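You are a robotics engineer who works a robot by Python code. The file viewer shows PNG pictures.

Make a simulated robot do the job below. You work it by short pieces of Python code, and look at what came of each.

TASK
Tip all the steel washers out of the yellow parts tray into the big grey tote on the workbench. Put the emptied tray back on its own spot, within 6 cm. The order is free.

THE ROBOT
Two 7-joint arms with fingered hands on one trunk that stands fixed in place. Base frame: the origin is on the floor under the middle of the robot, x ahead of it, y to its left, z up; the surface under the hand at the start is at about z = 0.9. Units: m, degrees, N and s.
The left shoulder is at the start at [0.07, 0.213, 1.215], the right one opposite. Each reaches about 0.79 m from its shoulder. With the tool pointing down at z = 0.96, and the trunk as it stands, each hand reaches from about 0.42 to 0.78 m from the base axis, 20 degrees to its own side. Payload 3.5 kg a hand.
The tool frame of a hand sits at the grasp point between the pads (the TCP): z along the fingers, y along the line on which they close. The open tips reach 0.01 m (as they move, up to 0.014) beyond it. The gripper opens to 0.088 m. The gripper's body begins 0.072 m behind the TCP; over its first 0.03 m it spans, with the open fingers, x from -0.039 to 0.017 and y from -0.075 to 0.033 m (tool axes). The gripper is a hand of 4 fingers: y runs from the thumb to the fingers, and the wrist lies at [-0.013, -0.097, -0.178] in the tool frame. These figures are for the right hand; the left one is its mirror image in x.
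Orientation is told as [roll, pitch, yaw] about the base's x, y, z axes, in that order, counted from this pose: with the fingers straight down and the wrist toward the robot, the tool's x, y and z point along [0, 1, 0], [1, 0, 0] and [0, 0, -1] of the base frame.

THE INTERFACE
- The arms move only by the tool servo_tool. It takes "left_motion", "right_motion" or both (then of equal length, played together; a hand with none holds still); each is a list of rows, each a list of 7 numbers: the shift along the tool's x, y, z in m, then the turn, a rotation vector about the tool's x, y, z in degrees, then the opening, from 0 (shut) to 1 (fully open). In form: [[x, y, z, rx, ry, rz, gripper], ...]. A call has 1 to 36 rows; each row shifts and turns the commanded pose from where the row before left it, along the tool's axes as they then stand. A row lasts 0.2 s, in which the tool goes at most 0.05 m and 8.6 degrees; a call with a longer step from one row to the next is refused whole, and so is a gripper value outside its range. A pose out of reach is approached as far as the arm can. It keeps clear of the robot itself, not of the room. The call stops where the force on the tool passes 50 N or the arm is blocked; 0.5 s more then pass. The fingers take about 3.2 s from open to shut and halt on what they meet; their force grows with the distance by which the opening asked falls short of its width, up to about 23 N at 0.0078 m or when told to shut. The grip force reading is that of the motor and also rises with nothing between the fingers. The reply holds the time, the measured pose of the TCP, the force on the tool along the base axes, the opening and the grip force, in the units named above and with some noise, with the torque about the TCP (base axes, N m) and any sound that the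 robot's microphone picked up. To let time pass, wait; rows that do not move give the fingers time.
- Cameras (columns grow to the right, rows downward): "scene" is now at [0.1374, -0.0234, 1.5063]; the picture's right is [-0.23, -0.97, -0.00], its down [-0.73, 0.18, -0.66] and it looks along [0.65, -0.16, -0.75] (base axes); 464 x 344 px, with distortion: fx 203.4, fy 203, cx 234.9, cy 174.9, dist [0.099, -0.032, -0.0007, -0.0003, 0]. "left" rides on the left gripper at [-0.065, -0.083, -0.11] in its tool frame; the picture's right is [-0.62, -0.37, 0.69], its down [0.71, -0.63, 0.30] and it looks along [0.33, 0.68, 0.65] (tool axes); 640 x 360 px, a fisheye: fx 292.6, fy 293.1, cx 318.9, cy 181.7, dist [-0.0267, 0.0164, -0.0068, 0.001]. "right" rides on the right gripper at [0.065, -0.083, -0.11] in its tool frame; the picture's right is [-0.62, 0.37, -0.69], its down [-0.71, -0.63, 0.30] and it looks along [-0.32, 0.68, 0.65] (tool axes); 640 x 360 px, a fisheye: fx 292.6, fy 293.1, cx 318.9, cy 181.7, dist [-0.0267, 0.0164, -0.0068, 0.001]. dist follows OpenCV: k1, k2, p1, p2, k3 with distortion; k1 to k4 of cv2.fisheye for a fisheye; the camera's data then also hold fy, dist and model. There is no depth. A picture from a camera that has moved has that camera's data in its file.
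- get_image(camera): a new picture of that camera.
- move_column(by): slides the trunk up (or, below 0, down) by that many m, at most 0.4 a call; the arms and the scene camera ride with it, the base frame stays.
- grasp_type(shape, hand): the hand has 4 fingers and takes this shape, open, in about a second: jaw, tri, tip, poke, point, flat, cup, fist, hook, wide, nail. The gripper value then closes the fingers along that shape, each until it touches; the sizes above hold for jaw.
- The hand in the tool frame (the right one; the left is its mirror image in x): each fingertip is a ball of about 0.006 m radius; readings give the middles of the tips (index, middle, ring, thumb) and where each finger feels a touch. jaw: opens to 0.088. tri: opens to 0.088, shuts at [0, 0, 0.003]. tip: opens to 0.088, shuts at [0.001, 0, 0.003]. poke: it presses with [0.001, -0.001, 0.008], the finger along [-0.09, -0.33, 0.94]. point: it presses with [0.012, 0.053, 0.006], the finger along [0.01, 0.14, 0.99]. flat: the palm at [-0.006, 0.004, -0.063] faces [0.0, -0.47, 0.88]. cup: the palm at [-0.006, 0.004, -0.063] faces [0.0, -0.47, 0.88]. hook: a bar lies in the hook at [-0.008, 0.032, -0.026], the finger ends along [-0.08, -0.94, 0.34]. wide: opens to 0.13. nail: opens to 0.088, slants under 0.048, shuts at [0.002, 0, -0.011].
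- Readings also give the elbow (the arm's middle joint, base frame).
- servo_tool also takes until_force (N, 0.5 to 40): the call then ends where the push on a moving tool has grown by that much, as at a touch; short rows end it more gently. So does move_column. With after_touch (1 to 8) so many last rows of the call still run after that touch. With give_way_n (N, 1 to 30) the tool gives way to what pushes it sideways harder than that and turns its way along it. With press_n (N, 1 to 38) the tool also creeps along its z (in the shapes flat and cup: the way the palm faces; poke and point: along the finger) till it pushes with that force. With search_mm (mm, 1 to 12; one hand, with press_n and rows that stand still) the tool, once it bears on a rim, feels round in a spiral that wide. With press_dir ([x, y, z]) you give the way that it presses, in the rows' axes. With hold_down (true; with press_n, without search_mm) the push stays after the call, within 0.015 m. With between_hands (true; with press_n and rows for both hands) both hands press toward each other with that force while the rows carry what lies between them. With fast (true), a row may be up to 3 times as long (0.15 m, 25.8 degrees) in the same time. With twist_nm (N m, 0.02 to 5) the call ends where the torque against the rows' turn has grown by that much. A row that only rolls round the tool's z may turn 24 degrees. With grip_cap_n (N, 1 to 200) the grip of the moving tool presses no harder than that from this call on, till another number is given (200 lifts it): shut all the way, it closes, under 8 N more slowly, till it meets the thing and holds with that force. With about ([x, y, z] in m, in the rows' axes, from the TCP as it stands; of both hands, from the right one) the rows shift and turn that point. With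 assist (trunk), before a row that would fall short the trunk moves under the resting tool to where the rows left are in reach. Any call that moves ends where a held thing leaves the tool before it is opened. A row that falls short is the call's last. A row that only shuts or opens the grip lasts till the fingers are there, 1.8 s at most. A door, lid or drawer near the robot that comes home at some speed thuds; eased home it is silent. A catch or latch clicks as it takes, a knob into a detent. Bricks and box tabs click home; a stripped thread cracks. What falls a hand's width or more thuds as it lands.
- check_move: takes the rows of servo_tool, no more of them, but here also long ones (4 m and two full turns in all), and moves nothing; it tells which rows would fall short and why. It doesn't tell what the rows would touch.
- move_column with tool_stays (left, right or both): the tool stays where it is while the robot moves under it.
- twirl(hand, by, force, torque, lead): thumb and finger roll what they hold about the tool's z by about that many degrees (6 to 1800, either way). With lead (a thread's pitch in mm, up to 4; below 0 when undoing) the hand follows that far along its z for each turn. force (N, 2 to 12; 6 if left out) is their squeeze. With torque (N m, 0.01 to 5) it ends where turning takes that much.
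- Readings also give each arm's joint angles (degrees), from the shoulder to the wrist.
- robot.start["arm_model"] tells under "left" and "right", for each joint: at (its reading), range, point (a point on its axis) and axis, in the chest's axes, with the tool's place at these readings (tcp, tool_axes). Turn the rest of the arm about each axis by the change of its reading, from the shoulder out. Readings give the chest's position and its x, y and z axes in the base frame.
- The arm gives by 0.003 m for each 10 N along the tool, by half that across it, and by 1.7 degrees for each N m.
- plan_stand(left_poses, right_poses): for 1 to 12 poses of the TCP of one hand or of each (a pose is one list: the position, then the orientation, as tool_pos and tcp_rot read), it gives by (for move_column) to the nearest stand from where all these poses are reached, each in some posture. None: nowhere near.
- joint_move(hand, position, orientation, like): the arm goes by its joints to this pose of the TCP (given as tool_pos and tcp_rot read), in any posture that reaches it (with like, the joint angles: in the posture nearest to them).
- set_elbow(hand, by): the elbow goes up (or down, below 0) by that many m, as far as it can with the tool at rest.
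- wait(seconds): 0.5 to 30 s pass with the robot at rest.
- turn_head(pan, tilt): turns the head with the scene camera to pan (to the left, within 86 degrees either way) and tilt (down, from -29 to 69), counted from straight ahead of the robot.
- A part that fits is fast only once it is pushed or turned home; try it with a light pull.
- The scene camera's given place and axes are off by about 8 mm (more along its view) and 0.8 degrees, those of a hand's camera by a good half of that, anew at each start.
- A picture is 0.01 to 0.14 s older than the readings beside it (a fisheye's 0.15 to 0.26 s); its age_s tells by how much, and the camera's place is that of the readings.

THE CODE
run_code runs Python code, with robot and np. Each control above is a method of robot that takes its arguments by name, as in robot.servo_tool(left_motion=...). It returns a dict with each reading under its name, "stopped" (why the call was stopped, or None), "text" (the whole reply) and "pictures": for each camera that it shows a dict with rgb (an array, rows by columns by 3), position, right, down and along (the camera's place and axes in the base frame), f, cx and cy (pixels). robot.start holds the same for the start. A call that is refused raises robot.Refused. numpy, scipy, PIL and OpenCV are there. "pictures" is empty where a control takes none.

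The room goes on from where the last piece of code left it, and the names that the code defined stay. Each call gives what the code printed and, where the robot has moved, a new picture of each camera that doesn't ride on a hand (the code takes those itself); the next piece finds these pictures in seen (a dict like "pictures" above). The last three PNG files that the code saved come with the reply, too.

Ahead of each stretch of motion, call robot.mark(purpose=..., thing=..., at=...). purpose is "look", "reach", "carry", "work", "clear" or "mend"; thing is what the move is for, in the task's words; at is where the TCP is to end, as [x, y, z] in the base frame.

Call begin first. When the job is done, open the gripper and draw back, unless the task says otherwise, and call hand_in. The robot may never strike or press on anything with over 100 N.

Request:
begin()

```text
The code runs in /workdir/runs/start0.
time: 0.0
left_tool_pos: [0.4734, -0.0235, 1.3049]
left_tcp_rot: [0.0, 0.1, 0.0]
left_wrist_force: [-0.4, 0.3, 0.4]
left_wrist_torque: [0.04, 0.01, 0.0]
left_finger_gap: 0.0875
left_grasp_force: 0.1
left_shape: jaw
left_fingertips: [[-0.0049, 0.0491, 0.0019], [0.0093, 0.0507, 0.0031], [0.0236, 0.0492, -0.0003], [0.0, -0.0496, 0.0013]]
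left_joint angles: [153.2, -0.9, 71.1, 76.2, 77.8, -29.9, -14.0]
left_elbow: [0.2124, 0.1799, 1.472]
right_tool_pos: [0.3126, -0.4694, 1.2872]
right_tcp_rot: [0.1, 0.1, 0.0]
right_wrist_force: [0.3, -0.1, 0.9]
right_wrist_torque: [0.03, 0.01, 0.01]
right_finger_gap: 0.0876
right_grasp_force: 0.0
right_shape: jaw
right_fingertips: [[0.0049, 0.049, 0.0016], [-0.0095, 0.0499, 0.0029], [-0.0234, 0.0506, 0.0001], [0.0002, -0.0502, 0.0006]]
right_joint angles: [169.7, 0.4, -85.0, 101.9, -74.2, -40.5, -16.2]
right_elbow: [0.128, -0.245, 1.5056]
trunk travel left (down, up): [-0.778, 0.062]
chest position: [0.0024, -0.0028, 1.215]
chest axes: [[1.0, 0.0004, -0.002], [-0.0004, 1.0, 0.0014], [0.002, -0.0014, 1.0]]
head pan, tilt: [-13.6, 48.3]
at 0 s; pictures: scene
```

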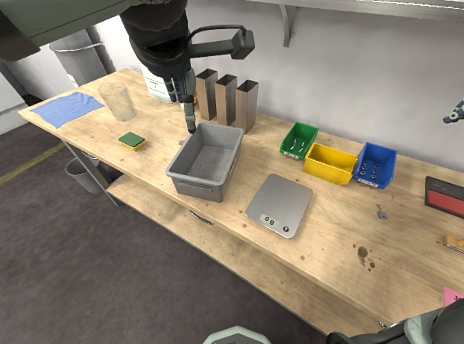

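```python
from PIL import Image
import cv2, json
print(robot.start.keys())
print(robot.start['arm_model'])
def save(p,name,s=2):
    im=Image.fromarray(p['rgb']); im=im.resize((int(im.width*s),int(im.height*s)),Image.LANCZOS); im.save(name)
P={}
for c in ['scene','left','right']:
    r=robot.get_image(camera=c)
    p=r['pictures'][c]; P[c]=p
    print({k:v for k,v in p.items() if k!='rgb'})
    save(p,c+'.png',3 if c=='scene' else 2)
```

```text
dict_keys(['stopped', 'text', 'time', 'left_tool_pos', 'left_tcp_rot', 'left_wrist_force', 'left_wrist_torque', 'left_finger_gap', 'left_grasp_force', 'left_shape', 'left_fingertips', 'left_joint angles', 'left_elbow', 'right_tool_pos', 'right_tcp_rot', 'right_wrist_force', 'right_wrist_torque', 'right_finger_gap', 'right_grasp_force', 'right_shape', 'right_fingertips', 'right_joint angles', 'right_elbow', 'trunk travel left (down, up)', 'chest position', 'chest axes', 'head pan, tilt', 'pictures', 'arm_model'])
{'left': {'at': [153.15, -0.89, 71.14, 76.23, 77.75, -29.85, -13.98], 'range': [[-66.0, 170.0], [-23.0, 147.0], [-147.0, 147.0], [2.0, 144.0], [-84.0, 84.0], [-115.0, 115.0], [-172.0, 172.0]], 'point': [[0.0676, 0.1471, 0.0001], [0.0676, 0.2146, 0.0], [0.1074, 0.2133, 0.0791], [0.2085, 0.183, 0.259], [0.3036, -0.0154, 0.2984], [0.3693, -0.0067, 0.2695], [0.4026, -0.0068, 0.2257]], 'axis': [[0.0, -1.0, 0.0014], [-0.8931, 0.0006, 0.4498], [-0.4498, 0.0143, -0.893], [0.8474, 0.3226, -0.4216], [0.3697, 0.2114, 0.9048], [0.1926, -0.9701, 0.1479], [-0.6044, 0.0015, 0.7967]], 'slides': [False, False, False, False, False, False, False], 'tcp': [0.4668, -0.0197, 0.092], 'tool_axes': [[-0.0001, 1.0, -0.0019], [1.0, 0.0001, 0.0032], [0.0032, -0.0019, -1.0]]}, 'right': {'at': [169.74, 0.38, -84.99, 101.89, -74.18, -40.49, -16.2], 'range':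 [[-66.0, 170.0], [-23.0, 147.0], [-147.0, 147.0], [2.0, 144.0], [-84.0, 84.0], [-115.0, 115.0], [-172.0, 172.0]], 'point': [[0.0676, -0.1437, 0.0005], [0.0676, -0.2112, 0.0006], [0.0832, -0.2117, 0.0877], [0.122, -0.2416, 0.2905], [0.1379, -0.4635, 0.2688], [0.207, -0.4766, 0.2522], [0.2402, -0.4767, 0.2084]], 'axis': [[0.0, -1.0, 0.0014], [0.9844, -0.0002, -0.1762], [0.1762, -0.0053, 0.9843], [0.9807, 0.0871, -0.1751], [-0.1899, 0.2105, -0.959], [-0.2224, -0.9606, -0.1668], [0.604, -0.0014, -0.797]], 'slides': [False, False, False, False, False, False, False], 'tcp': [0.3044, -0.4643, 0.0746], 'tool_axes': [[0.0, 1.0, -0.0018], [1.0, 0.0, 0.0027], [0.0027, -0.0018, -1.0]]}}
{'position': array([ 0.1374, -0.0234,  1.5063]), 'right': array([-2.347e-01, -9.721e-01, -9.000e-04]), 'down': array([-0.7266,  0.176 , -0.6641]), 'along': array([ 0.6457, -0.1552, -0.7476]), 'f': 203.4, 'cx': 234.9, 'cy': 174.9, 'fy': 203.0, 'dist': array([ 0.099 , -0.032 , -0.0007, -0.0003,  0.    ]), 'model': 'radial', 'age_s': 0.033}
{'position': array([ 0.3894, -0.0897,  1.4139]), 'right': array([-0.3694, -0.62  , -0.6922]), 'down': array([-0.6309,  0.7142, -0.3031]), 'along': array([ 0.6823,  0.3247, -0.6551]), 'f': 292.6, 'cx': 318.9, 'cy': 181.7, 'fy': 293.1, 'dist': array([-0.0267,  0.0164, -0.0068,  0.001 ]), 'model': 'fisheye', 'age_s': 0.192}
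{'position': array([ 0.2293, -0.4039,  1.3979]), 'right': array([ 0.3706, -0.6208,  0.6908]), 'down': array([-0.6303, -0.7144, -0.3038]), 'along': array([ 0.6821, -0.323 , -0.6561]), 'f': 292.6, 'cx': 318.9, 'cy': 181.7, 'fy': 293.1, 'dist': array([-0.0267,  0.0164, -0.0068,  0.001 ]), 'model': 'fisheye', 'age_s': 0.192}
at 0 s; pictures: scene.png, left.png, right.png
```

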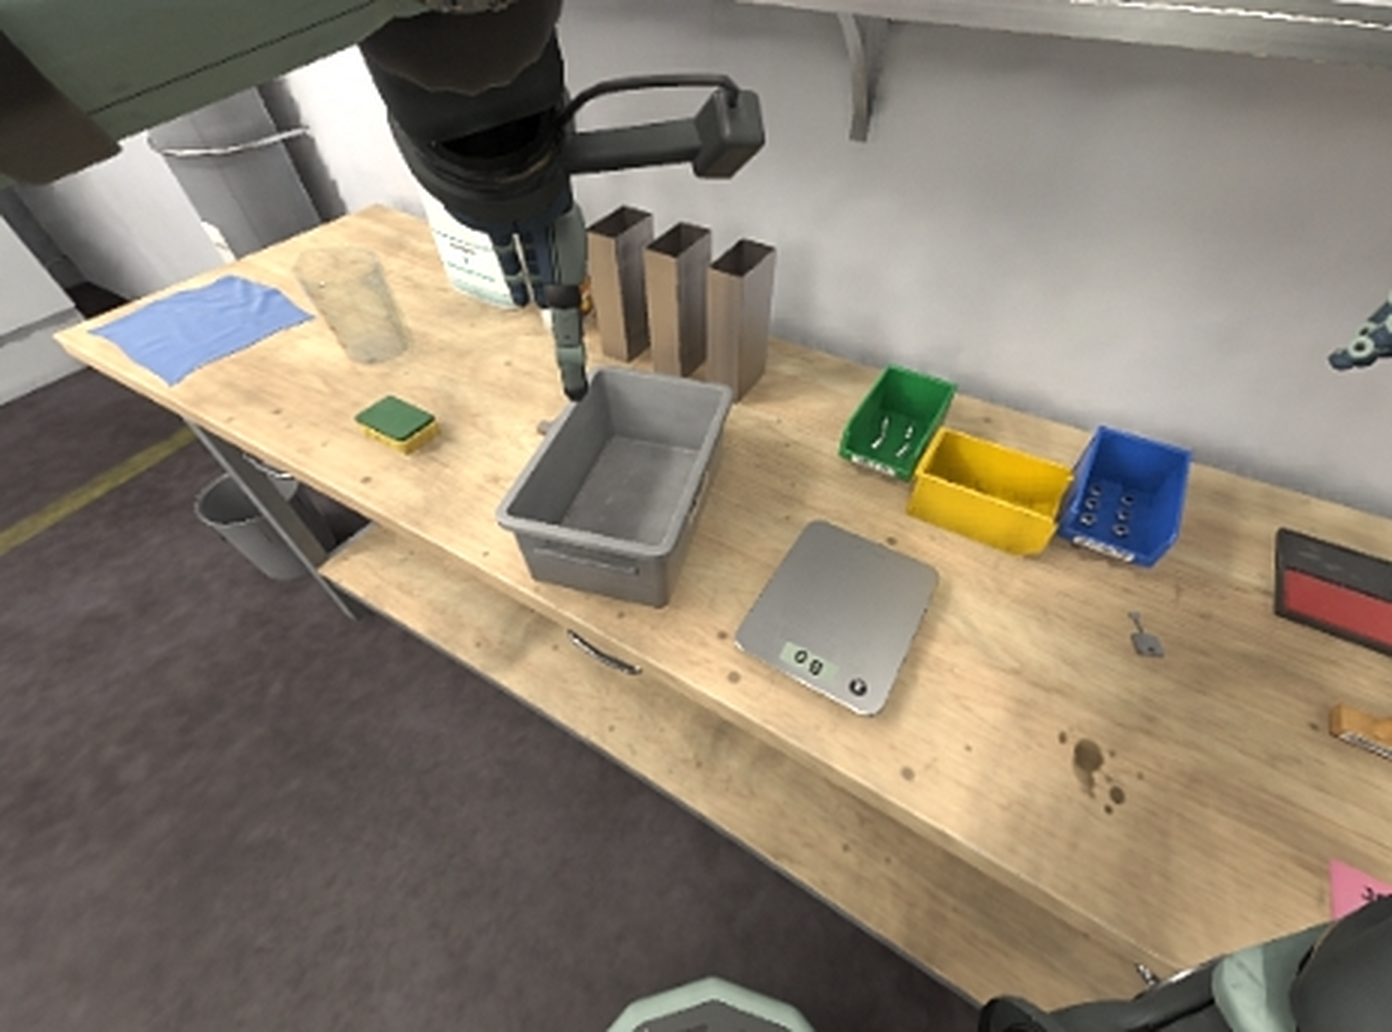

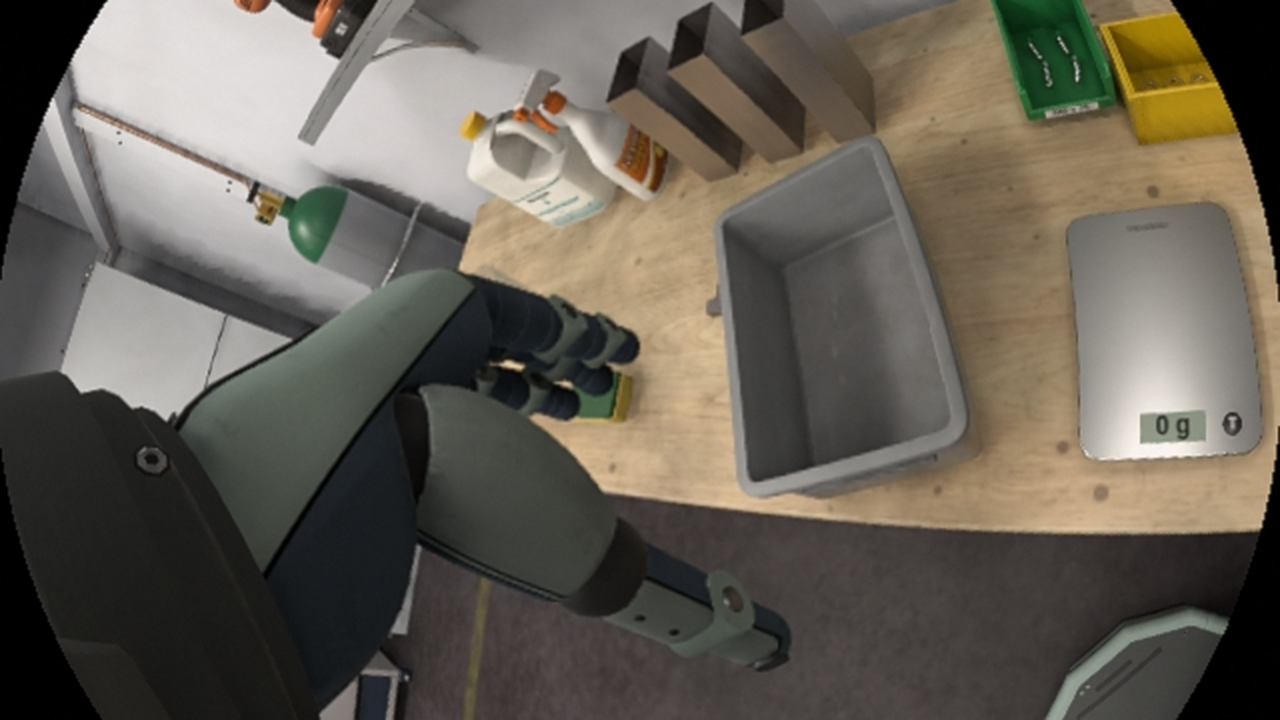

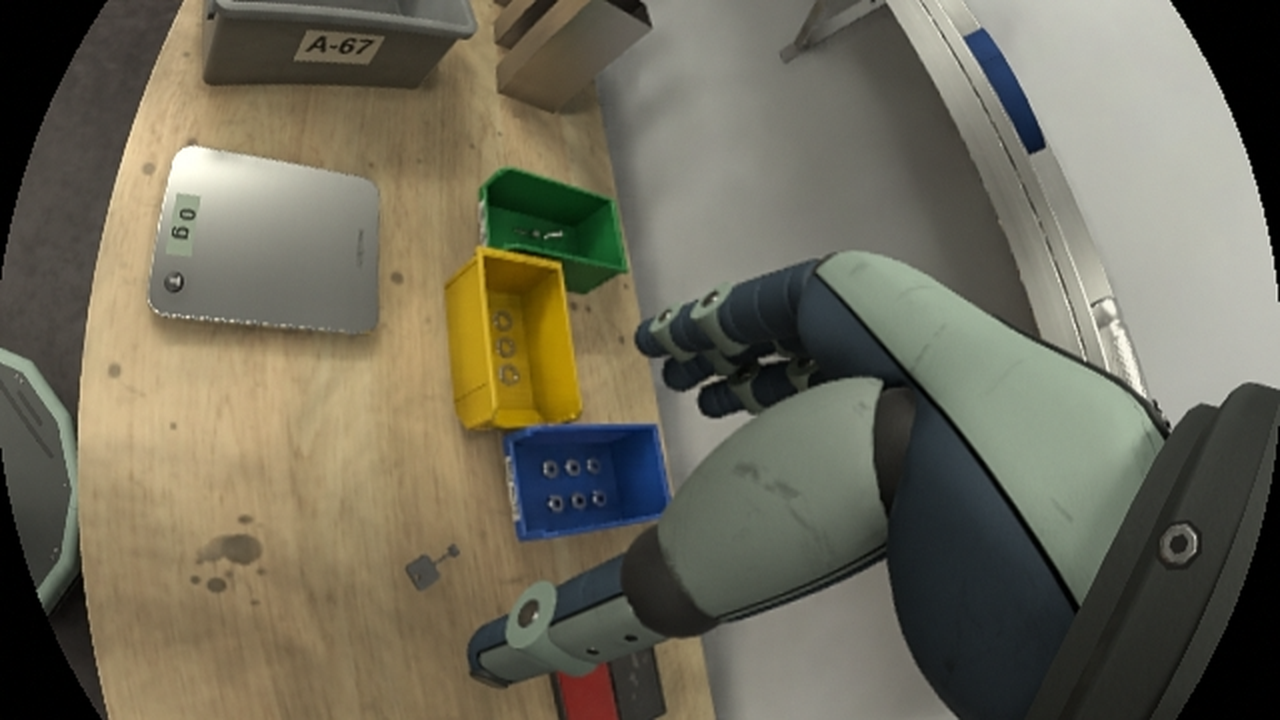

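```python
from scipy.spatial.transform import Rotation as Rot
def K(p): return np.array([[p['f'],0,p['cx']],[0,p['fy'],p['cy']],[0,0,1.]])
def Rc(p): return np.stack([p['right'],p['down'],p['along']],1)
def ray(p,uv):
    a=np.array(uv,float).reshape(1,1,2)
    if p['model']=='fisheye': n=cv2.fisheye.undistortPoints(a,K(p),np.array(p['dist'],float))
    else: n=cv2.undistortPointsIter(a,K(p),np.array(p['dist'],float),None,None,(3,100,1e-9))
    n=n.ravel(); d=Rc(p)@np.array([n[0],n[1],1]); return d/np.linalg.norm(d)
def onz(p,uv,z):
    d=ray(p,uv); o=np.array(p['position']); return o+d*(z-o[2])/d[2]
def proj(p,X):
    X=np.atleast_2d(np.array(X,float)); Xc=(X-p['position'])@Rc(p)
    if p['model']=='fisheye':
        r=np.hypot(Xc[:,0],Xc[:,1]); th=np.arctan2(r,Xc[:,2]); k=p['dist']
        td=th*(1+k[0]*th**2+k[1]*th**4+k[2]*th**6+k[3]*th**8)
        return np.stack([p['f']*td*Xc[:,0]/r+p['cx'],p['fy']*td*Xc[:,1]/r+p['cy']],1)
    u,_=cv2.projectPoints(Xc.reshape(-1,1,3),np.zeros(3),np.zeros(3),K(p),np.array(p['dist'],float)); return u.reshape(-1,2)
def tri(obs):
    A=np.zeros((3,3));b=np.zeros(3)
    for p,uv in obs:
        d=ray(p,uv);M=np.eye(3)-np.outer(d,d);A+=M;b+=M@p['position']
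    X=np.linalg.solve(A,b)
    return X,[np.round(proj(p,X)[0]-uv,1) for p,uv in obs]
from PIL import ImageDraw
def crop(p,box,s,name,grid=10,rgb=None):
    im=Image.fromarray(p['rgb'] if rgb is None else rgb).crop(box); im=im.resize((im.width*s,im.height*s),Image.BICUBIC)
    d=ImageDraw.Draw(im)
    for x in range((box[0]//grid+1)*grid,box[2],grid):
        X=(x-box[0]+.5)*s; d.line([X,0,X,10],fill='red'); d.text((X+2,10),str(x),fill='red')
    for y in range((box[1]//grid+1)*grid,box[3],grid):
        Y=(y-box[1]+.5)*s; d.line([0,Y,10,Y],fill='red'); d.text((12,Y-5),str(y),fill='red')
    im.save(name); return im
def avg(c,n=8):
    ps=[robot.get_image(camera=c)['pictures'][c] for i in range(n)]
    p=dict(ps[-1]); p['rgb']=np.mean([q['rgb'] for q in ps],0).round().astype(np.uint8)
    for k in ['position','right','down','along']: p[k]=np.mean([q[k] for q in ps],0)
    return p
P={c:avg(c,6) for c in ['scene','left','right']}
crop(P['scene'],(270,110,410,200),9,'a.png')
crop(P['right'],(200,70,350,280),6,'b.png')
crop(P['left'],(480,0,640,100),8,'c.png')
```

```text
at 0 s; pictures: a.png, b.png, c.png
```

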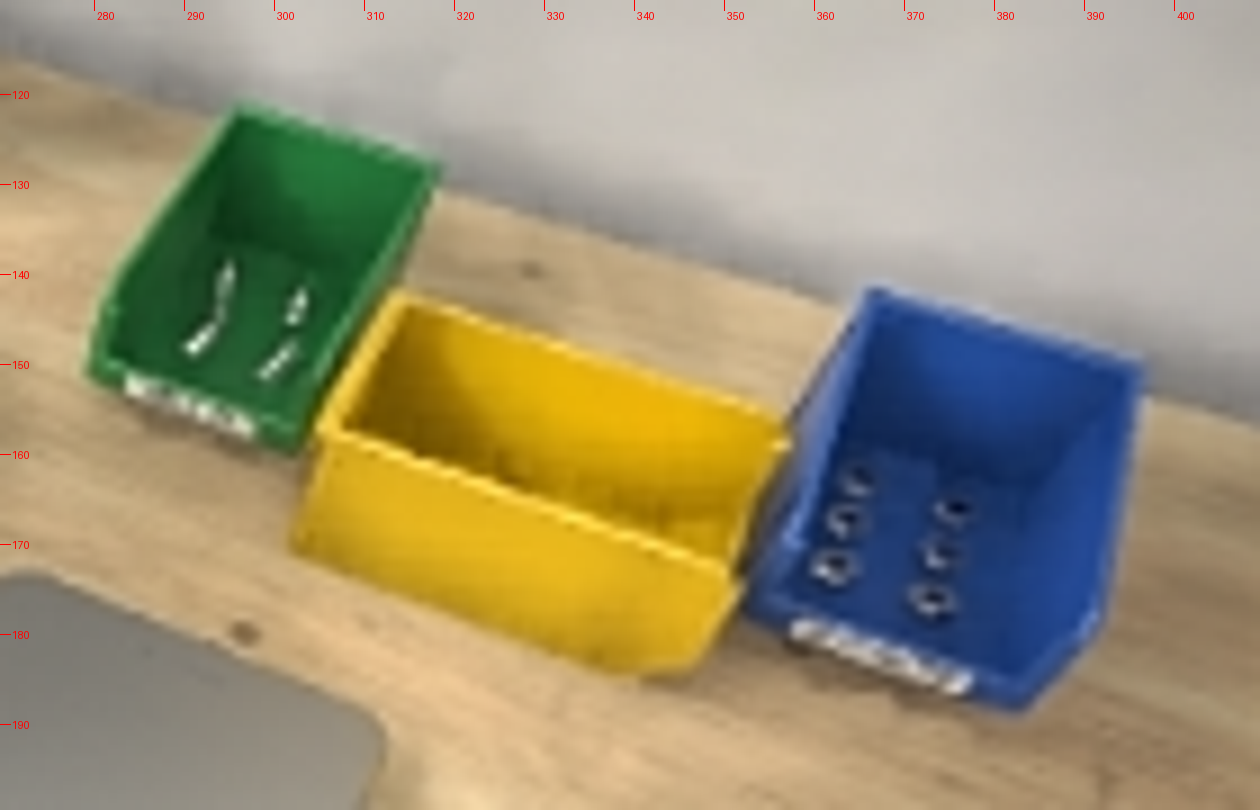

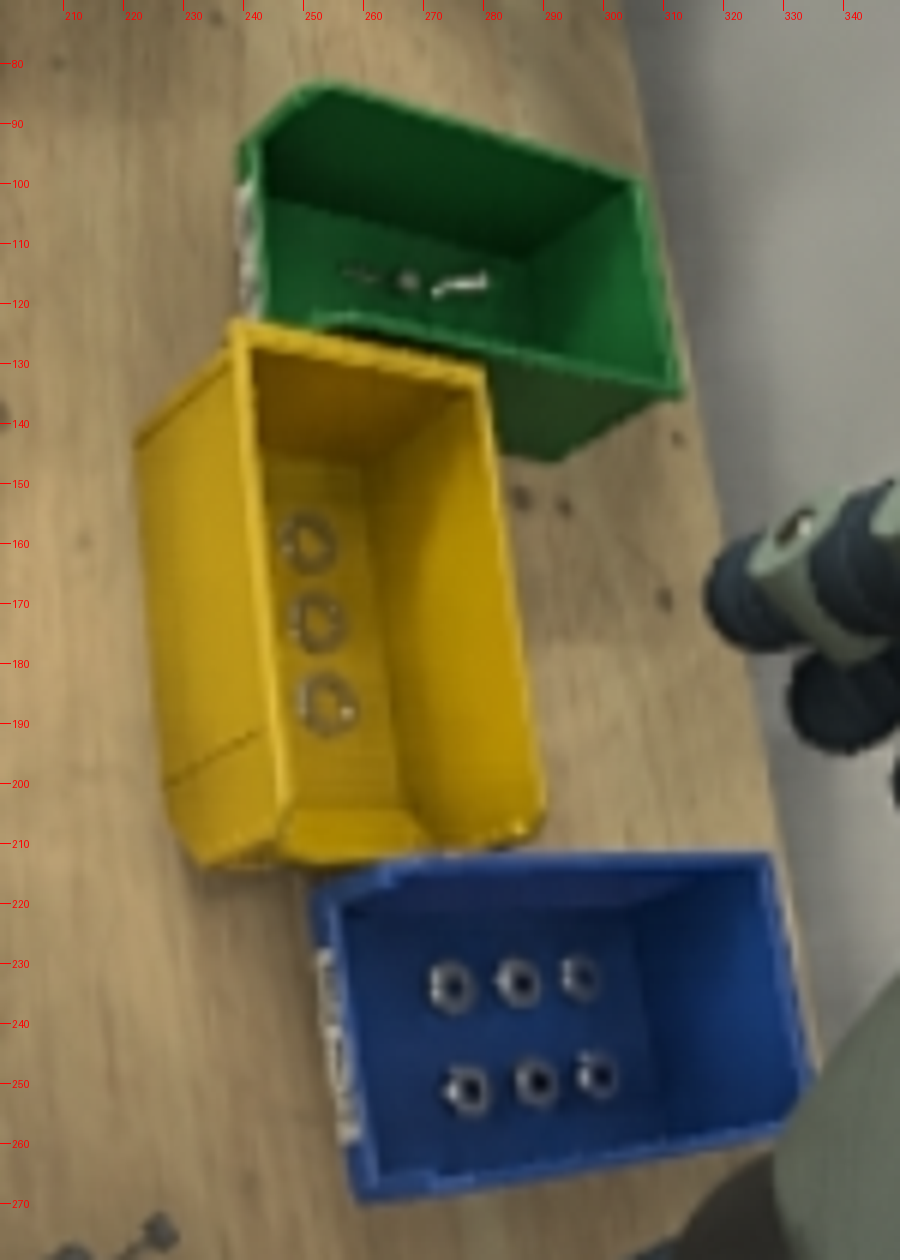

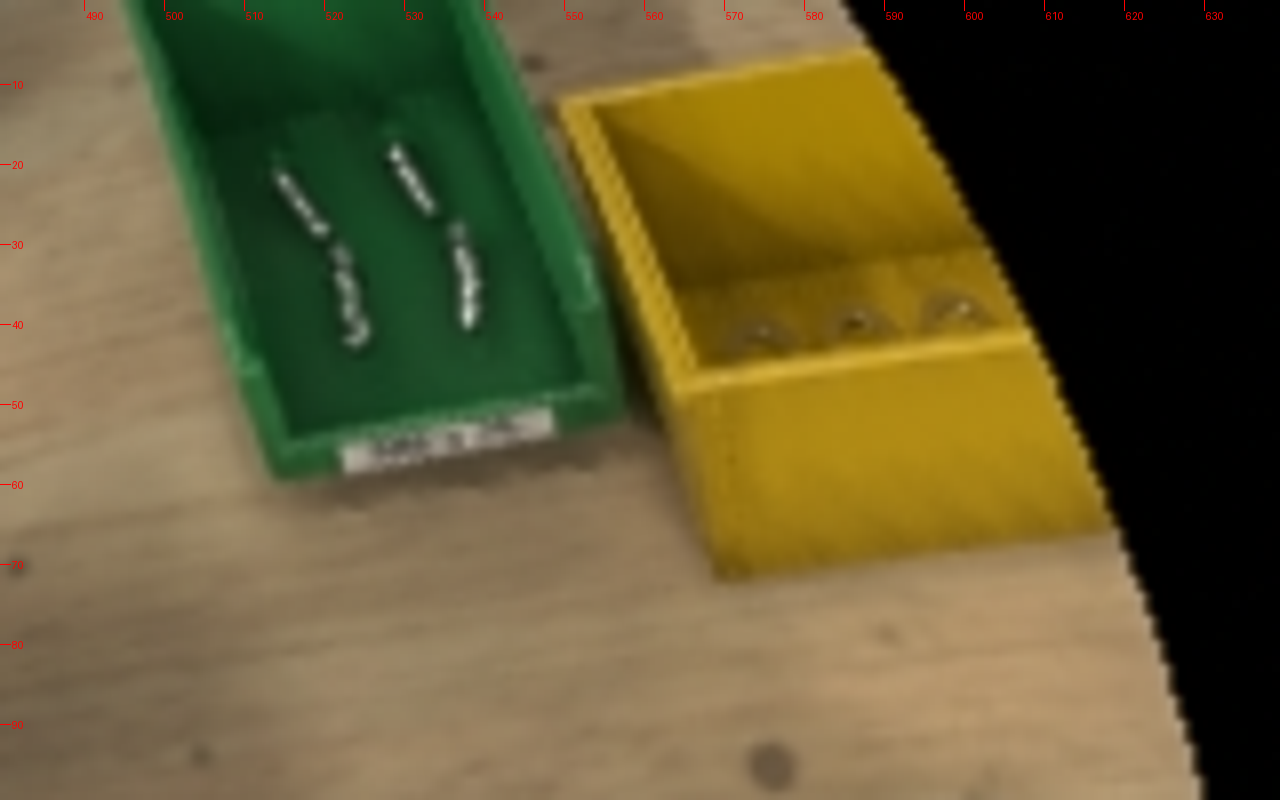

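```python
def cv(box,s): return lambda x,y:(box[0]+x/s-.5,box[1]+y/s-.5)
A=cv((270,110),9);B=cv((200,70),6);C=cv((480,0),8)
S,L,R=P['scene'],P['left'],P['right']
s3=cv((0,0),3); s2=cv((0,0),2)
pts={
'y_back_near_top':[(S,A(316,428)),(R,B(229,320)),(L,C(668,396))],
'y_back_far_top':[(S,A(394,287)),(R,B(486,368)),(L,C(555,97))],
'y_back_near_bot':[(S,A(289,550)),(R,B(134,440)),(L,C(716,581))],
'y_front_near_top':[(S,A(738,582)),(R,B(280,828))],
'y_front_far_top':[(S,A(790,428)),(R,B(545,805))],
'y_front_near_bot':[(S,A(612,676)),(R,B(168,815))],
'y_lip_near':[(S,A(692,668)),(R,B(198,868))],
'knot1':[(S,A(243,633)),(R,s2(397,278)),(L,C(771,767))],
'knot2':[(S,A(531,269)),(R,B(664,600))],
'g_back_r_top':[(S,A(443,166)),(R,B(686,396))],
'g_back_l_top':[(S,A(238,102)),(R,B(642,178))],
'g_lip_l':[(S,A(85,372)),(R,B(238,150)),(L,C(270,478))],
'g_lip_r':[(S,A(296,452)),(L,C(625,418))],
'b_back_l_top':[(S,A(869,286)),(R,B(772,852))],
'b_back_r_top':[(S,A(1146,362)),(R,B(818,1115))],
'b_lip_r':[(S,A(1026,713)),(R,B(356,1203))],
'b_lip_l':[(S,A(745,610)),(R,B(310,893))],
'nut':[(S,A(931,598)),(R,B(467,1090))],
'button':[(S,s3(858,687)),(R,s2(174,282)),(L,s2(1232,423))],
'knot3':[(S,s3(734,677)),(R,s2(149,169)),(L,s2(1101,492))],
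'stain':[(S,s3(1117,795)),(R,s2(217,585))],
'w1':[(R,B(308,543)),(L,C(757,340))],
'w3':[(R,B(327,705)),(L,C(957,318))],
}
np.set_printoptions(precision=4,suppress=True,linewidth=150)
for k,o in pts.items(): print(k,*tri(o))
crop(S,(155,65,275,215),8,'a.png')
crop(L,(340,50,510,260),6,'b.png')
crop(R,(80,0,340,100),5,'c.png')
```

```text
y_back_near_top [ 0.6024 -0.3987  0.9857] [array([0.8, 1.8]), array([ 1.1, -2.1]), array([-1.2, -1.2])]
y_back_far_top [ 0.6723 -0.469   0.988 ] [array([1. , 1.9]), array([ 0.3, -1.7]), array([-2. , -1.8])]
y_back_near_bot [ 0.5991 -0.4062  0.9134] [array([1.1, 1.9]), array([ 1.1, -2.4]), array([-1.3, -1.1])]
y_front_near_top [ 0.4965 -0.5163  0.9772] [array([0.8, 1.8]), array([ 2.3, -2.8])]
y_front_far_top [ 0.5655 -0.5802  0.9828] [array([0.2, 0.8]), array([ 1.1, -1. ])]
y_front_near_bot [ 0.51   -0.5015  0.91  ] [array([0.7, 1.5]), array([ 1.8, -2.3])]
y_lip_near [ 0.4917 -0.5146  0.933 ] [array([0.8, 1.6]), array([ 2. , -2.5])]
knot1 [ 0.5599 -0.3668  0.9156] [array([1.3, 1.7]), array([ 0.9, -2.2]), array([-1.4, -0.8])]
knot2 [ 0.758  -0.6103  0.904 ] [array([0.2, 1.5]), array([ 2.1, -1.7])]
g_back_r_top [ 0.7635 -0.5401  0.9773] [array([0. , 1.2]), array([ 1.7, -1.2])]
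g_back_l_top [ 0.8302 -0.4667  0.9812] [array([-0. ,  1.3]), array([ 1.8, -1.2])]
g_lip_l [ 0.7045 -0.3513  0.9369] [array([1.2, 1.9]), array([ 0.8, -1.9]), array([-2. , -1.1])]
g_lip_r [ 0.6097 -0.3931  0.9758] [array([-0.,  0.]), array([ 0. , -0.1])]
b_back_l_top [ 0.6377 -0.6705  0.9755] [array([0.3, 1.6]), array([ 2.1, -1.9])]
b_back_r_top [ 0.5584 -0.7288  0.9867] [array([0.6, 1.6]), array([ 2. , -2.1])]
b_lip_r [ 0.442  -0.6163  0.9368] [array([1.2, 1.6]), array([ 1.7, -2.8])]
b_lip_l [ 0.5108 -0.5473  0.9377] [array([0.7, 1.5]), array([ 1.9, -2.3])]
nut [ 0.5102 -0.6385  0.9196] [array([1. , 1.7]), array([ 2. , -2.7])]
button [ 0.3786 -0.2414  0.9349] [array([1.4, 1.6]), array([ 2. , -2.7]), array([-0.7,  0.8])]
knot3 [ 0.4269 -0.1274  0.9172] [array([1.5, 1.3]), array([ 1.7, -1.9]), array([-1.5,  1.3])]
stain [ 0.2394 -0.4305  0.916 ] [array([2.1, 2.1]), array([ 1.4, -3.5])]
w1 [ 0.6198 -0.4782  0.9153] [array([ 0.8, -0.3]), array([0.4, 0.8])]
w3 [ 0.5765 -0.52    0.9156] [array([ 0.4, -0.1]), array([0.2, 0.5])]
at 0 s; pictures: a.png, b.png, c.png
```

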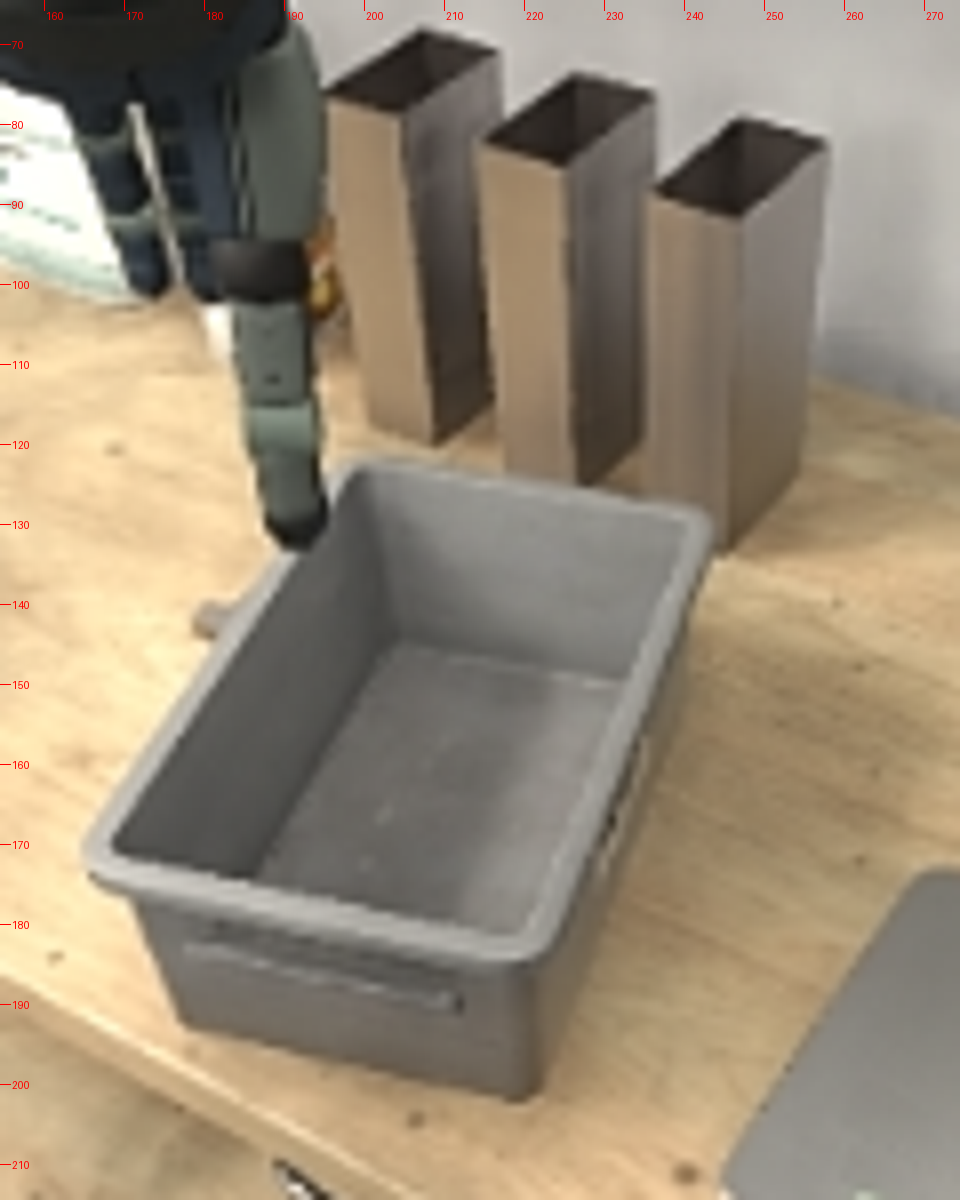

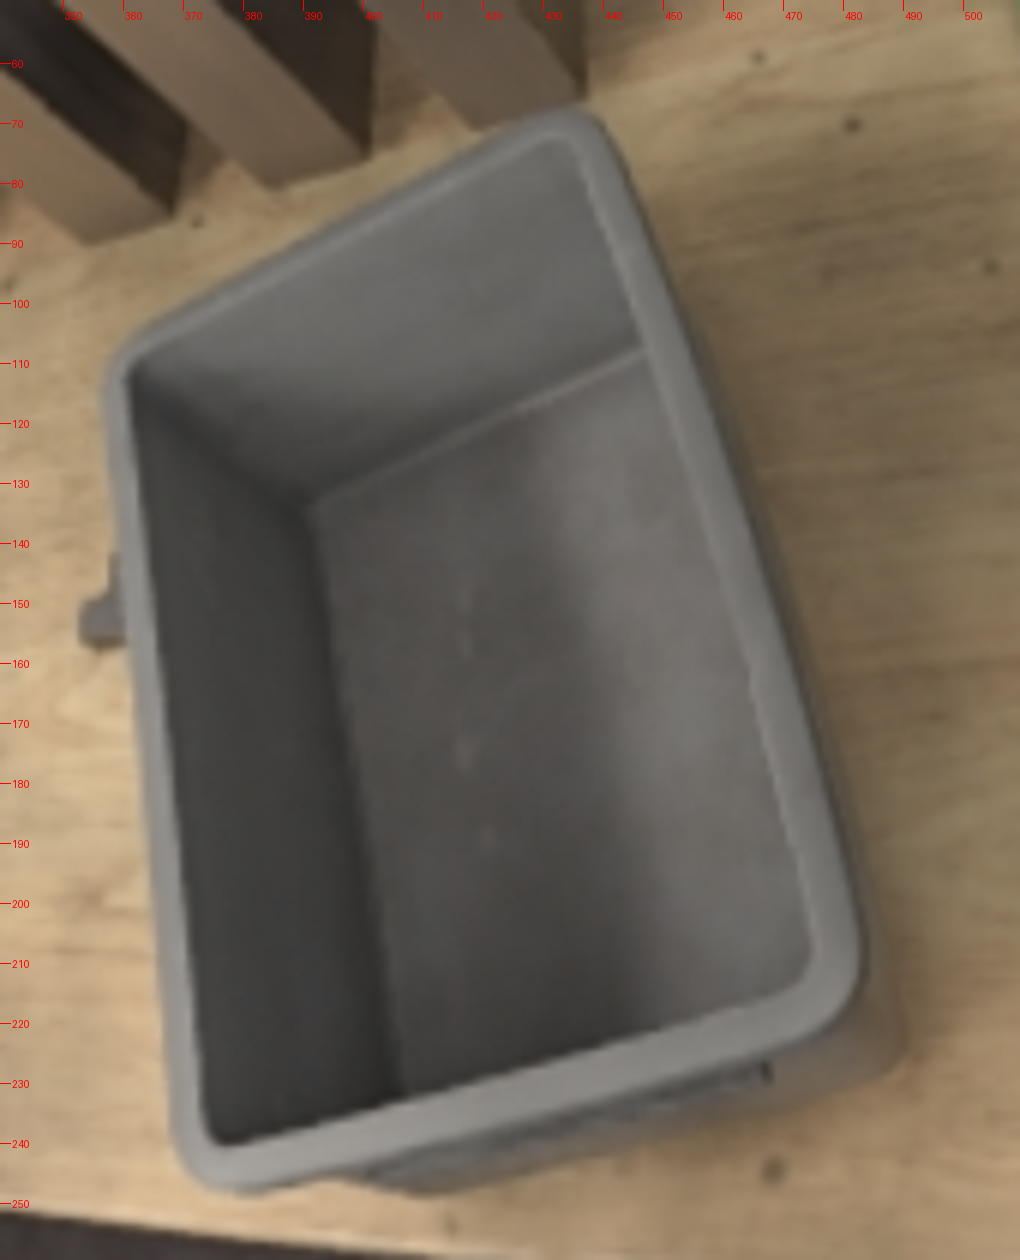

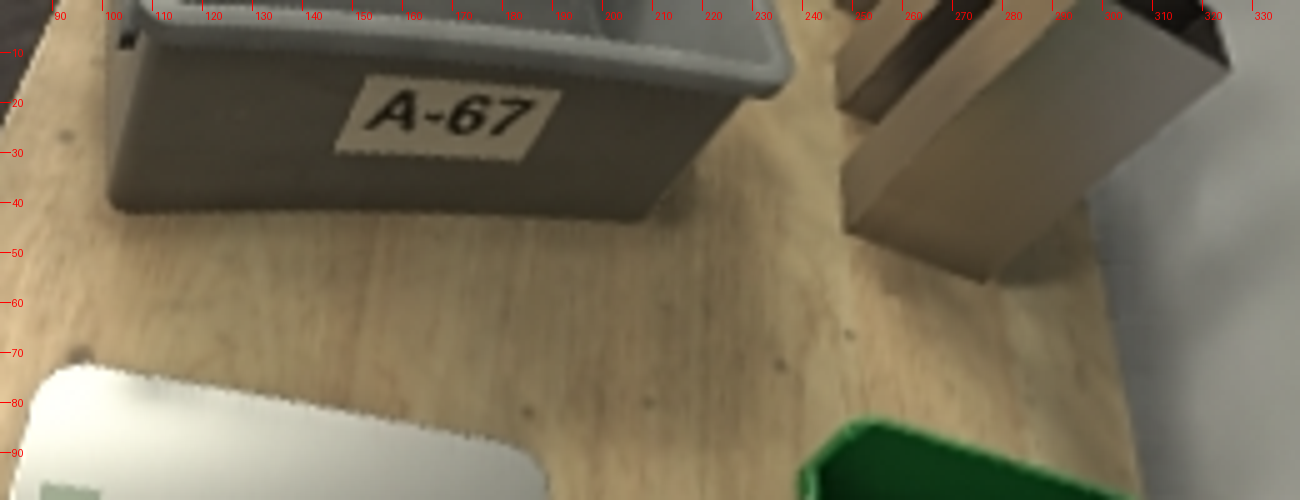

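```python
A2=cv((155,65),8);B2=cv((340,50),6);C2=cv((80,0),5)
pts.pop('g_lip_r')
pts.update({
'knot4':[(S,A2(416,1118)),(L,B2(773,1169)),(R,C2(66,136))],
'knot5':[(S,A2(858,666)),(L,B2(852,124)),(R,C2(781,365))],
'knot6':[(S,A2(837,603)),(L,B2(757,57)),(R,C2(850,335))],
'knot7':[(S,A2(860,860)),(R,C2(528,412))],
'knot8':[(S,A2(686,1173)),(L,s2(1062,447)),(R,C2(80,355))],
'handle_end':[(S,A2(459,1002)),(L,B2(766,1072)),(R,C2(127,41))],
'tube3_bot':[(S,A2(725,557)),(R,C2(846,231))],
'tube3_top_back':[(S,A2(828,142)),(R,C2(1231,68))],
'tube3_bot_back':[(S,A2(800,470)),(R,C2(985,283))],
'tube1_bot':[(S,A2(436,447)),(L,B2(174,216))],
'tube1_top':[(S,A2(326,93)),(L,s2(606,101))],
'tube2_top':[(S,A2(480,143)),(L,s2(668,71))],
'tube3_top':[(S,A2(651,190)),(L,s2(741,35))],
't_in_nl':[(S,A2(108,851)),(L,B2(210,1143))],
't_in_nr':[(S,A2(522,930)),(L,B2(806,980))],
't_in_fl':[(S,A2(362,474)),(L,B2(130,368))],
't_in_fr':[(S,A2(686,522)),(L,B2(562,138)),(R,C2(768,64))],
't_floor_fl':[(S,A2(395,645)),(L,B2(310,508))],
})
from scipy.optimize import least_squares
cams=[S,L,R]
def adj(p,d):
    q=dict(p); Rm=Rot.from_rotvec(d[3:]).as_matrix()
    q['position']=p['position']+d[:3]
    for k in ['right','down','along']: q[k]=Rm@p[k]
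    return q
names=list(pts); X0=np.array([tri(pts[n])[0] for n in names])
flat=[i for i,n in enumerate(names) if n.startswith('knot') or n=='stain' or n.endswith('_bot') or n=='tube3_bot_back']
def ci(p): return [i for i,c in enumerate(cams) if c is p][0]
def res(v):
    d=v[:18].reshape(3,6); zt=v[18]; X=v[19:].reshape(-1,3); cs=[adj(c,dd) for c,dd in zip(cams,d)]; r=[]
    for i,n in enumerate(names):
        for p,uv in pts[n]: r+=list((proj(cs[ci(p)],X[i])[0]-uv)/0.5)
    for i,s in enumerate([1,.6,.6]): r+=list(d[i,:3]/(0.005*s))+list(d[i,3:]/np.radians(.5*s))
    r+=list((X[flat,2]-zt)/0.001)
    return np.array(r)
sol=least_squares(res,np.r_[np.zeros(18),.91,X0.ravel()],loss='soft_l1')
d=sol.x[:18].reshape(3,6); print(d[:,:3],np.degrees(d[:,3:]),sol.x[18])
S1,L1,R1=[adj(c,dd) for c,dd in zip(cams,d)]
W=dict(zip(names,sol.x[19:].reshape(-1,3)))
for n in names: print(n,W[n],[np.round(proj([S1,L1,R1][ci(p)],W[n])[0]-uv,1) for p,uv in pts[n]])
```

```text
[[-0.0019 -0.0018 -0.0012]
 [-0.0019  0.0014  0.004 ]
 [ 0.0033 -0.0007 -0.0026]] [[-0.0669  0.5958 -0.2888]
 [ 0.0387 -0.0749 -0.068 ]
 [-0.2689  0.0977 -0.0184]] 0.9090922321010968
y_back_near_top [ 0.6018 -0.4031  0.9803] [array([-0.4,  0.2]), array([ 0.2, -0.1]), array([ 0.2, -0. ])]
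y_back_far_top [ 0.6706 -0.4734  0.9841] [array([0. , 0.2]), array([-0.4,  0.1]), array([-0.2, -0.5])]
y_back_near_bot [ 0.5974 -0.4105  0.9087] [array([0.1, 0.3]), array([-0. , -0.5]), array([ 0.3, -0.3])]
y_front_near_top [ 0.49   -0.5179  0.9776] [array([0.1, 0.3]), array([ 0.1, -0.1])]
y_front_far_top [ 0.5562 -0.578   0.9899] [array([-0.1, -1.5]), array([-0.2,  0.2])]
y_front_near_bot [ 0.5047 -0.5043  0.9092] [array([-0.2, -0.2]), array([-0. ,  0.1])]
y_lip_near [ 0.4859 -0.5168  0.933 ] [array([-0., -0.]), array([-0.,  0.])]
knot1 [ 0.5591 -0.3716  0.9091] [array([0.2, 0.1]), array([-0.2,  0. ]), array([-0.2, -0.2])]
knot2 [ 0.7428 -0.6082  0.9091] [array([0. , 0.3]), array([ 0.1, -0.1])]
g_back_r_top [ 0.7487 -0.5388  0.9818] [array([-0. , -0.2]), array([-0.1,  0.1])]
g_back_l_top [ 0.8151 -0.4675  0.9838] [array([0. , 0.1]), array([ 0.1, -0. ])]
g_lip_l [ 0.7051 -0.3562  0.9298] [array([0.1, 0.3]), array([ 0. , -0.1]), array([-0.1, -0. ])]
b_back_l_top [ 0.6236 -0.6651  0.9821] [array([0. , 0.1]), array([ 0., -0.])]
b_back_r_top [ 0.5465 -0.7223  0.9935] [array([-0. , -0.1]), array([-0.,  0.])]
b_lip_r [ 0.437  -0.6185  0.9362] [array([-0.1, -0.1]), array([-0. ,  0.1])]
b_lip_l [ 0.5043 -0.5487  0.9391] [array([-0.1, -0.2]), array([-0.1,  0.1])]
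nut [ 0.5033 -0.6393  0.9205] [array([0. , 0.1]), array([ 0.1, -0.1])]
button [ 0.3767 -0.2448  0.9281] [array([0.1, 0. ]), array([ 0.1, -0. ]), array([-0. ,  0.1])]
knot3 [ 0.4261 -0.1297  0.909 ] [array([ 0.2, -0.2]), array([-0., -0.]), array([-0.1,  0.1])]
stain [ 0.236  -0.4353  0.9091] [array([-0., -0.]), array([0., 0.])]
w1 [ 0.6213 -0.4814  0.9136] [array([ 0.9, -0.2]), array([0.2, 0.6])]
w3 [ 0.5765 -0.5221  0.9158] [array([ 0.3, -0.1]), array([0.1, 0.3])]
knot4 [ 0.5319 -0.0246  0.9091] [array([0.1, 0. ]), array([-0. ,  0.2]), array([0.2, 0. ])]
knot5 [ 0.7651 -0.3043  0.9092] [array([ 0.2, -0.1]), array([-0.2, -0. ]), array([-0.2,  0.2])]
knot6 [ 0.8195 -0.3101  0.9091] [array([ 0.2, -0.2]), array([-0.1, -0.1]), array([-0.2,  0.1])]
knot7 [ 0.6282 -0.2582  0.9091] [array([0., 0.]), array([ 0., -0.])]
knot8 [ 0.4783 -0.1299  0.9093] [array([-0. , -0.1]), array([-0.1,  0.2]), array([0.1, 0.2])]
handle_end [ 0.5317 -0.0486  0.9831] [array([-0.1,  0.3]), array([-0. , -0.2]), array([-0.2, -0.1])]
tube3_bot [ 0.8748 -0.2581  0.9092] [array([-0.1, -0.1]), array([-0. ,  0.1])]
tube3_top_back [ 0.9413 -0.3236  1.1113] [array([ 0. , -0.4]), array([-0.2,  0.1])]
tube3_bot_back [ 0.9439 -0.3256  0.9091] [array([-0.1,  0.2]), array([0.1, 0. ])]
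tube1_bot [ 1.0198 -0.1129  0.9091] [array([0.3, 0.2]), array([-0.2, -0. ])]
tube1_top [ 1.0644 -0.0786  1.1067] [array([-0.1, -0.2]), array([0.1, 0. ])]
tube2_top [ 0.9815 -0.1492  1.1097] [array([0.2, 0.1]), array([-0.1,  0. ])]
tube3_top [ 0.8885 -0.2164  1.123 ] [array([ 0.1, -0. ]), array([-0.,  0.])]
t_in_nl [0.6136 0.0755 1.0189] [array([-0.1, -0.1]), array([ 0.1, -0. ])]
t_in_nr [ 0.5243 -0.0736  1.0316] [array([-0.6, -0.1]), array([ 0.2, -0.1])]
t_in_fl [ 0.8556 -0.0561  1.0116] [array([-0.2, -0.1]), array([ 0.1, -0. ])]
t_in_fr [ 0.7577 -0.2033  1.0263] [array([0.5, 0.2]), array([-0.1,  0.1]), array([ 0.1, -0.1])]
t_floor_fl [ 0.8356 -0.0584  0.9148] [array([-0.2, -0.1]), array([ 0.1, -0. ])]
at 0 s; pictures: none, as the robot has not moved
```

```python
R0=np.array([[0,1,0],[1,0,0],[0,0,-1.]]).T
def Rt(rpy): return Rot.from_euler('xyz',rpy,degrees=True).as_matrix()@R0
def rpy(Rm): return Rot.from_matrix(Rm@R0.T).as_euler('xyz',degrees=True)
def rect(p,o,eu,ev,ur,vr,res,grid):
    us=np.arange(ur[0],ur[1],res);vs=np.arange(vr[0],vr[1],res)
    U,V=np.meshgrid(us,vs);X=np.array(o)+U.reshape(-1,1)*eu+V.reshape(-1,1)*ev
    uv=proj(p,X).reshape(*U.shape,2).astype(np.float32)
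    im=Image.fromarray(cv2.remap(p['rgb'],uv[...,0],uv[...,1],cv2.INTER_CUBIC)); d=ImageDraw.Draw(im,'RGBA')
    for u in np.arange(np.ceil(ur[0]/grid)*grid,ur[1],grid):
        x=(u-ur[0])/res; d.line([x,0,x,im.height],fill=(255,0,0,70)); d.text((x+2,0),'%d'%round(u*1000),fill='red')
    for v in np.arange(np.ceil(vr[0]/grid)*grid,vr[1],grid):
        y=(v-vr[0])/res; d.line([0,y,im.width,y],fill=(255,0,0,70)); d.text((0,y+1),'%d'%round(v*1000),fill='red')
    return im
def hcat(ims,name):
    o=Image.new('RGB',(sum(i.width for i in ims),max(i.height for i in ims)));x=0
    for i in ims:o.paste(i,(x,0));x+=i.width
    o.save(name)
st=robot.start
Tr=Rt(st['right_tcp_rot']);pr=np.array(st['right_tool_pos'])
Rb=dict(R); Rb['rgb']=(255*(R['rgb']/255.)**0.6).astype(np.uint8)
rect(Rb,pr,Tr[:,1],Tr[:,2],(-.08,.09),(-.11,.03),0.0002,0.01).save('a.png')
a=np.radians(-44.5); ey=np.array([np.cos(a),np.sin(a),0]); ex=np.array([-np.sin(a),np.cos(a),0])
hcat([rect(c,[0.58,-0.495,0.982],-ex,-ey,(-.14,.14),(-.16,.1),0.0005,0.02) for c in (S1,R1,L1)],'b.png')
a=np.radians(-29); ty=np.array([np.cos(a),np.sin(a),0]); tx=np.array([-np.sin(a),np.cos(a),0])
hcat([rect(c,[0.685,-0.065,1.025],-tx,-ty,(-.2,.2),(-.3,.2),0.0008,0.05) for c in (S1,R1,L1)],'c.png')
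print(tri([(S1,s3(858,139)),(R1,s2(783,55))]))
for uv in [(600,80),(640,300),(712,700)]: print(onz(R1,s2(*uv),.909), onz(R1,s2(*uv),.909)@ey)
for uv in [(180,10),(80,400),(105,700)]: print(onz(R1,s2(*uv),.909), onz(R1,s2(*uv),.909)@ey)
```

```text
(array([ 1.006 , -0.4501,  1.2086]), [array([ 0.1, -0.2]), array([-0.2,  0.1])])
[ 1.1122 -0.3166  0.909 ] 1.0151681785587636
[ 0.8206 -0.5992  0.909 ] 1.0052781857916313
[ 0.4399 -0.9753  0.909 ] 0.9973366233830633
[0.5577 0.0433 0.909 ] 0.3673983020469107
[ 0.2552 -0.2583  0.909 ] 0.36311330609300957
[ 0.0975 -0.4156  0.909 ] 0.3608355769279232
at 0 s; pictures: a.png, b.png, c.png
```

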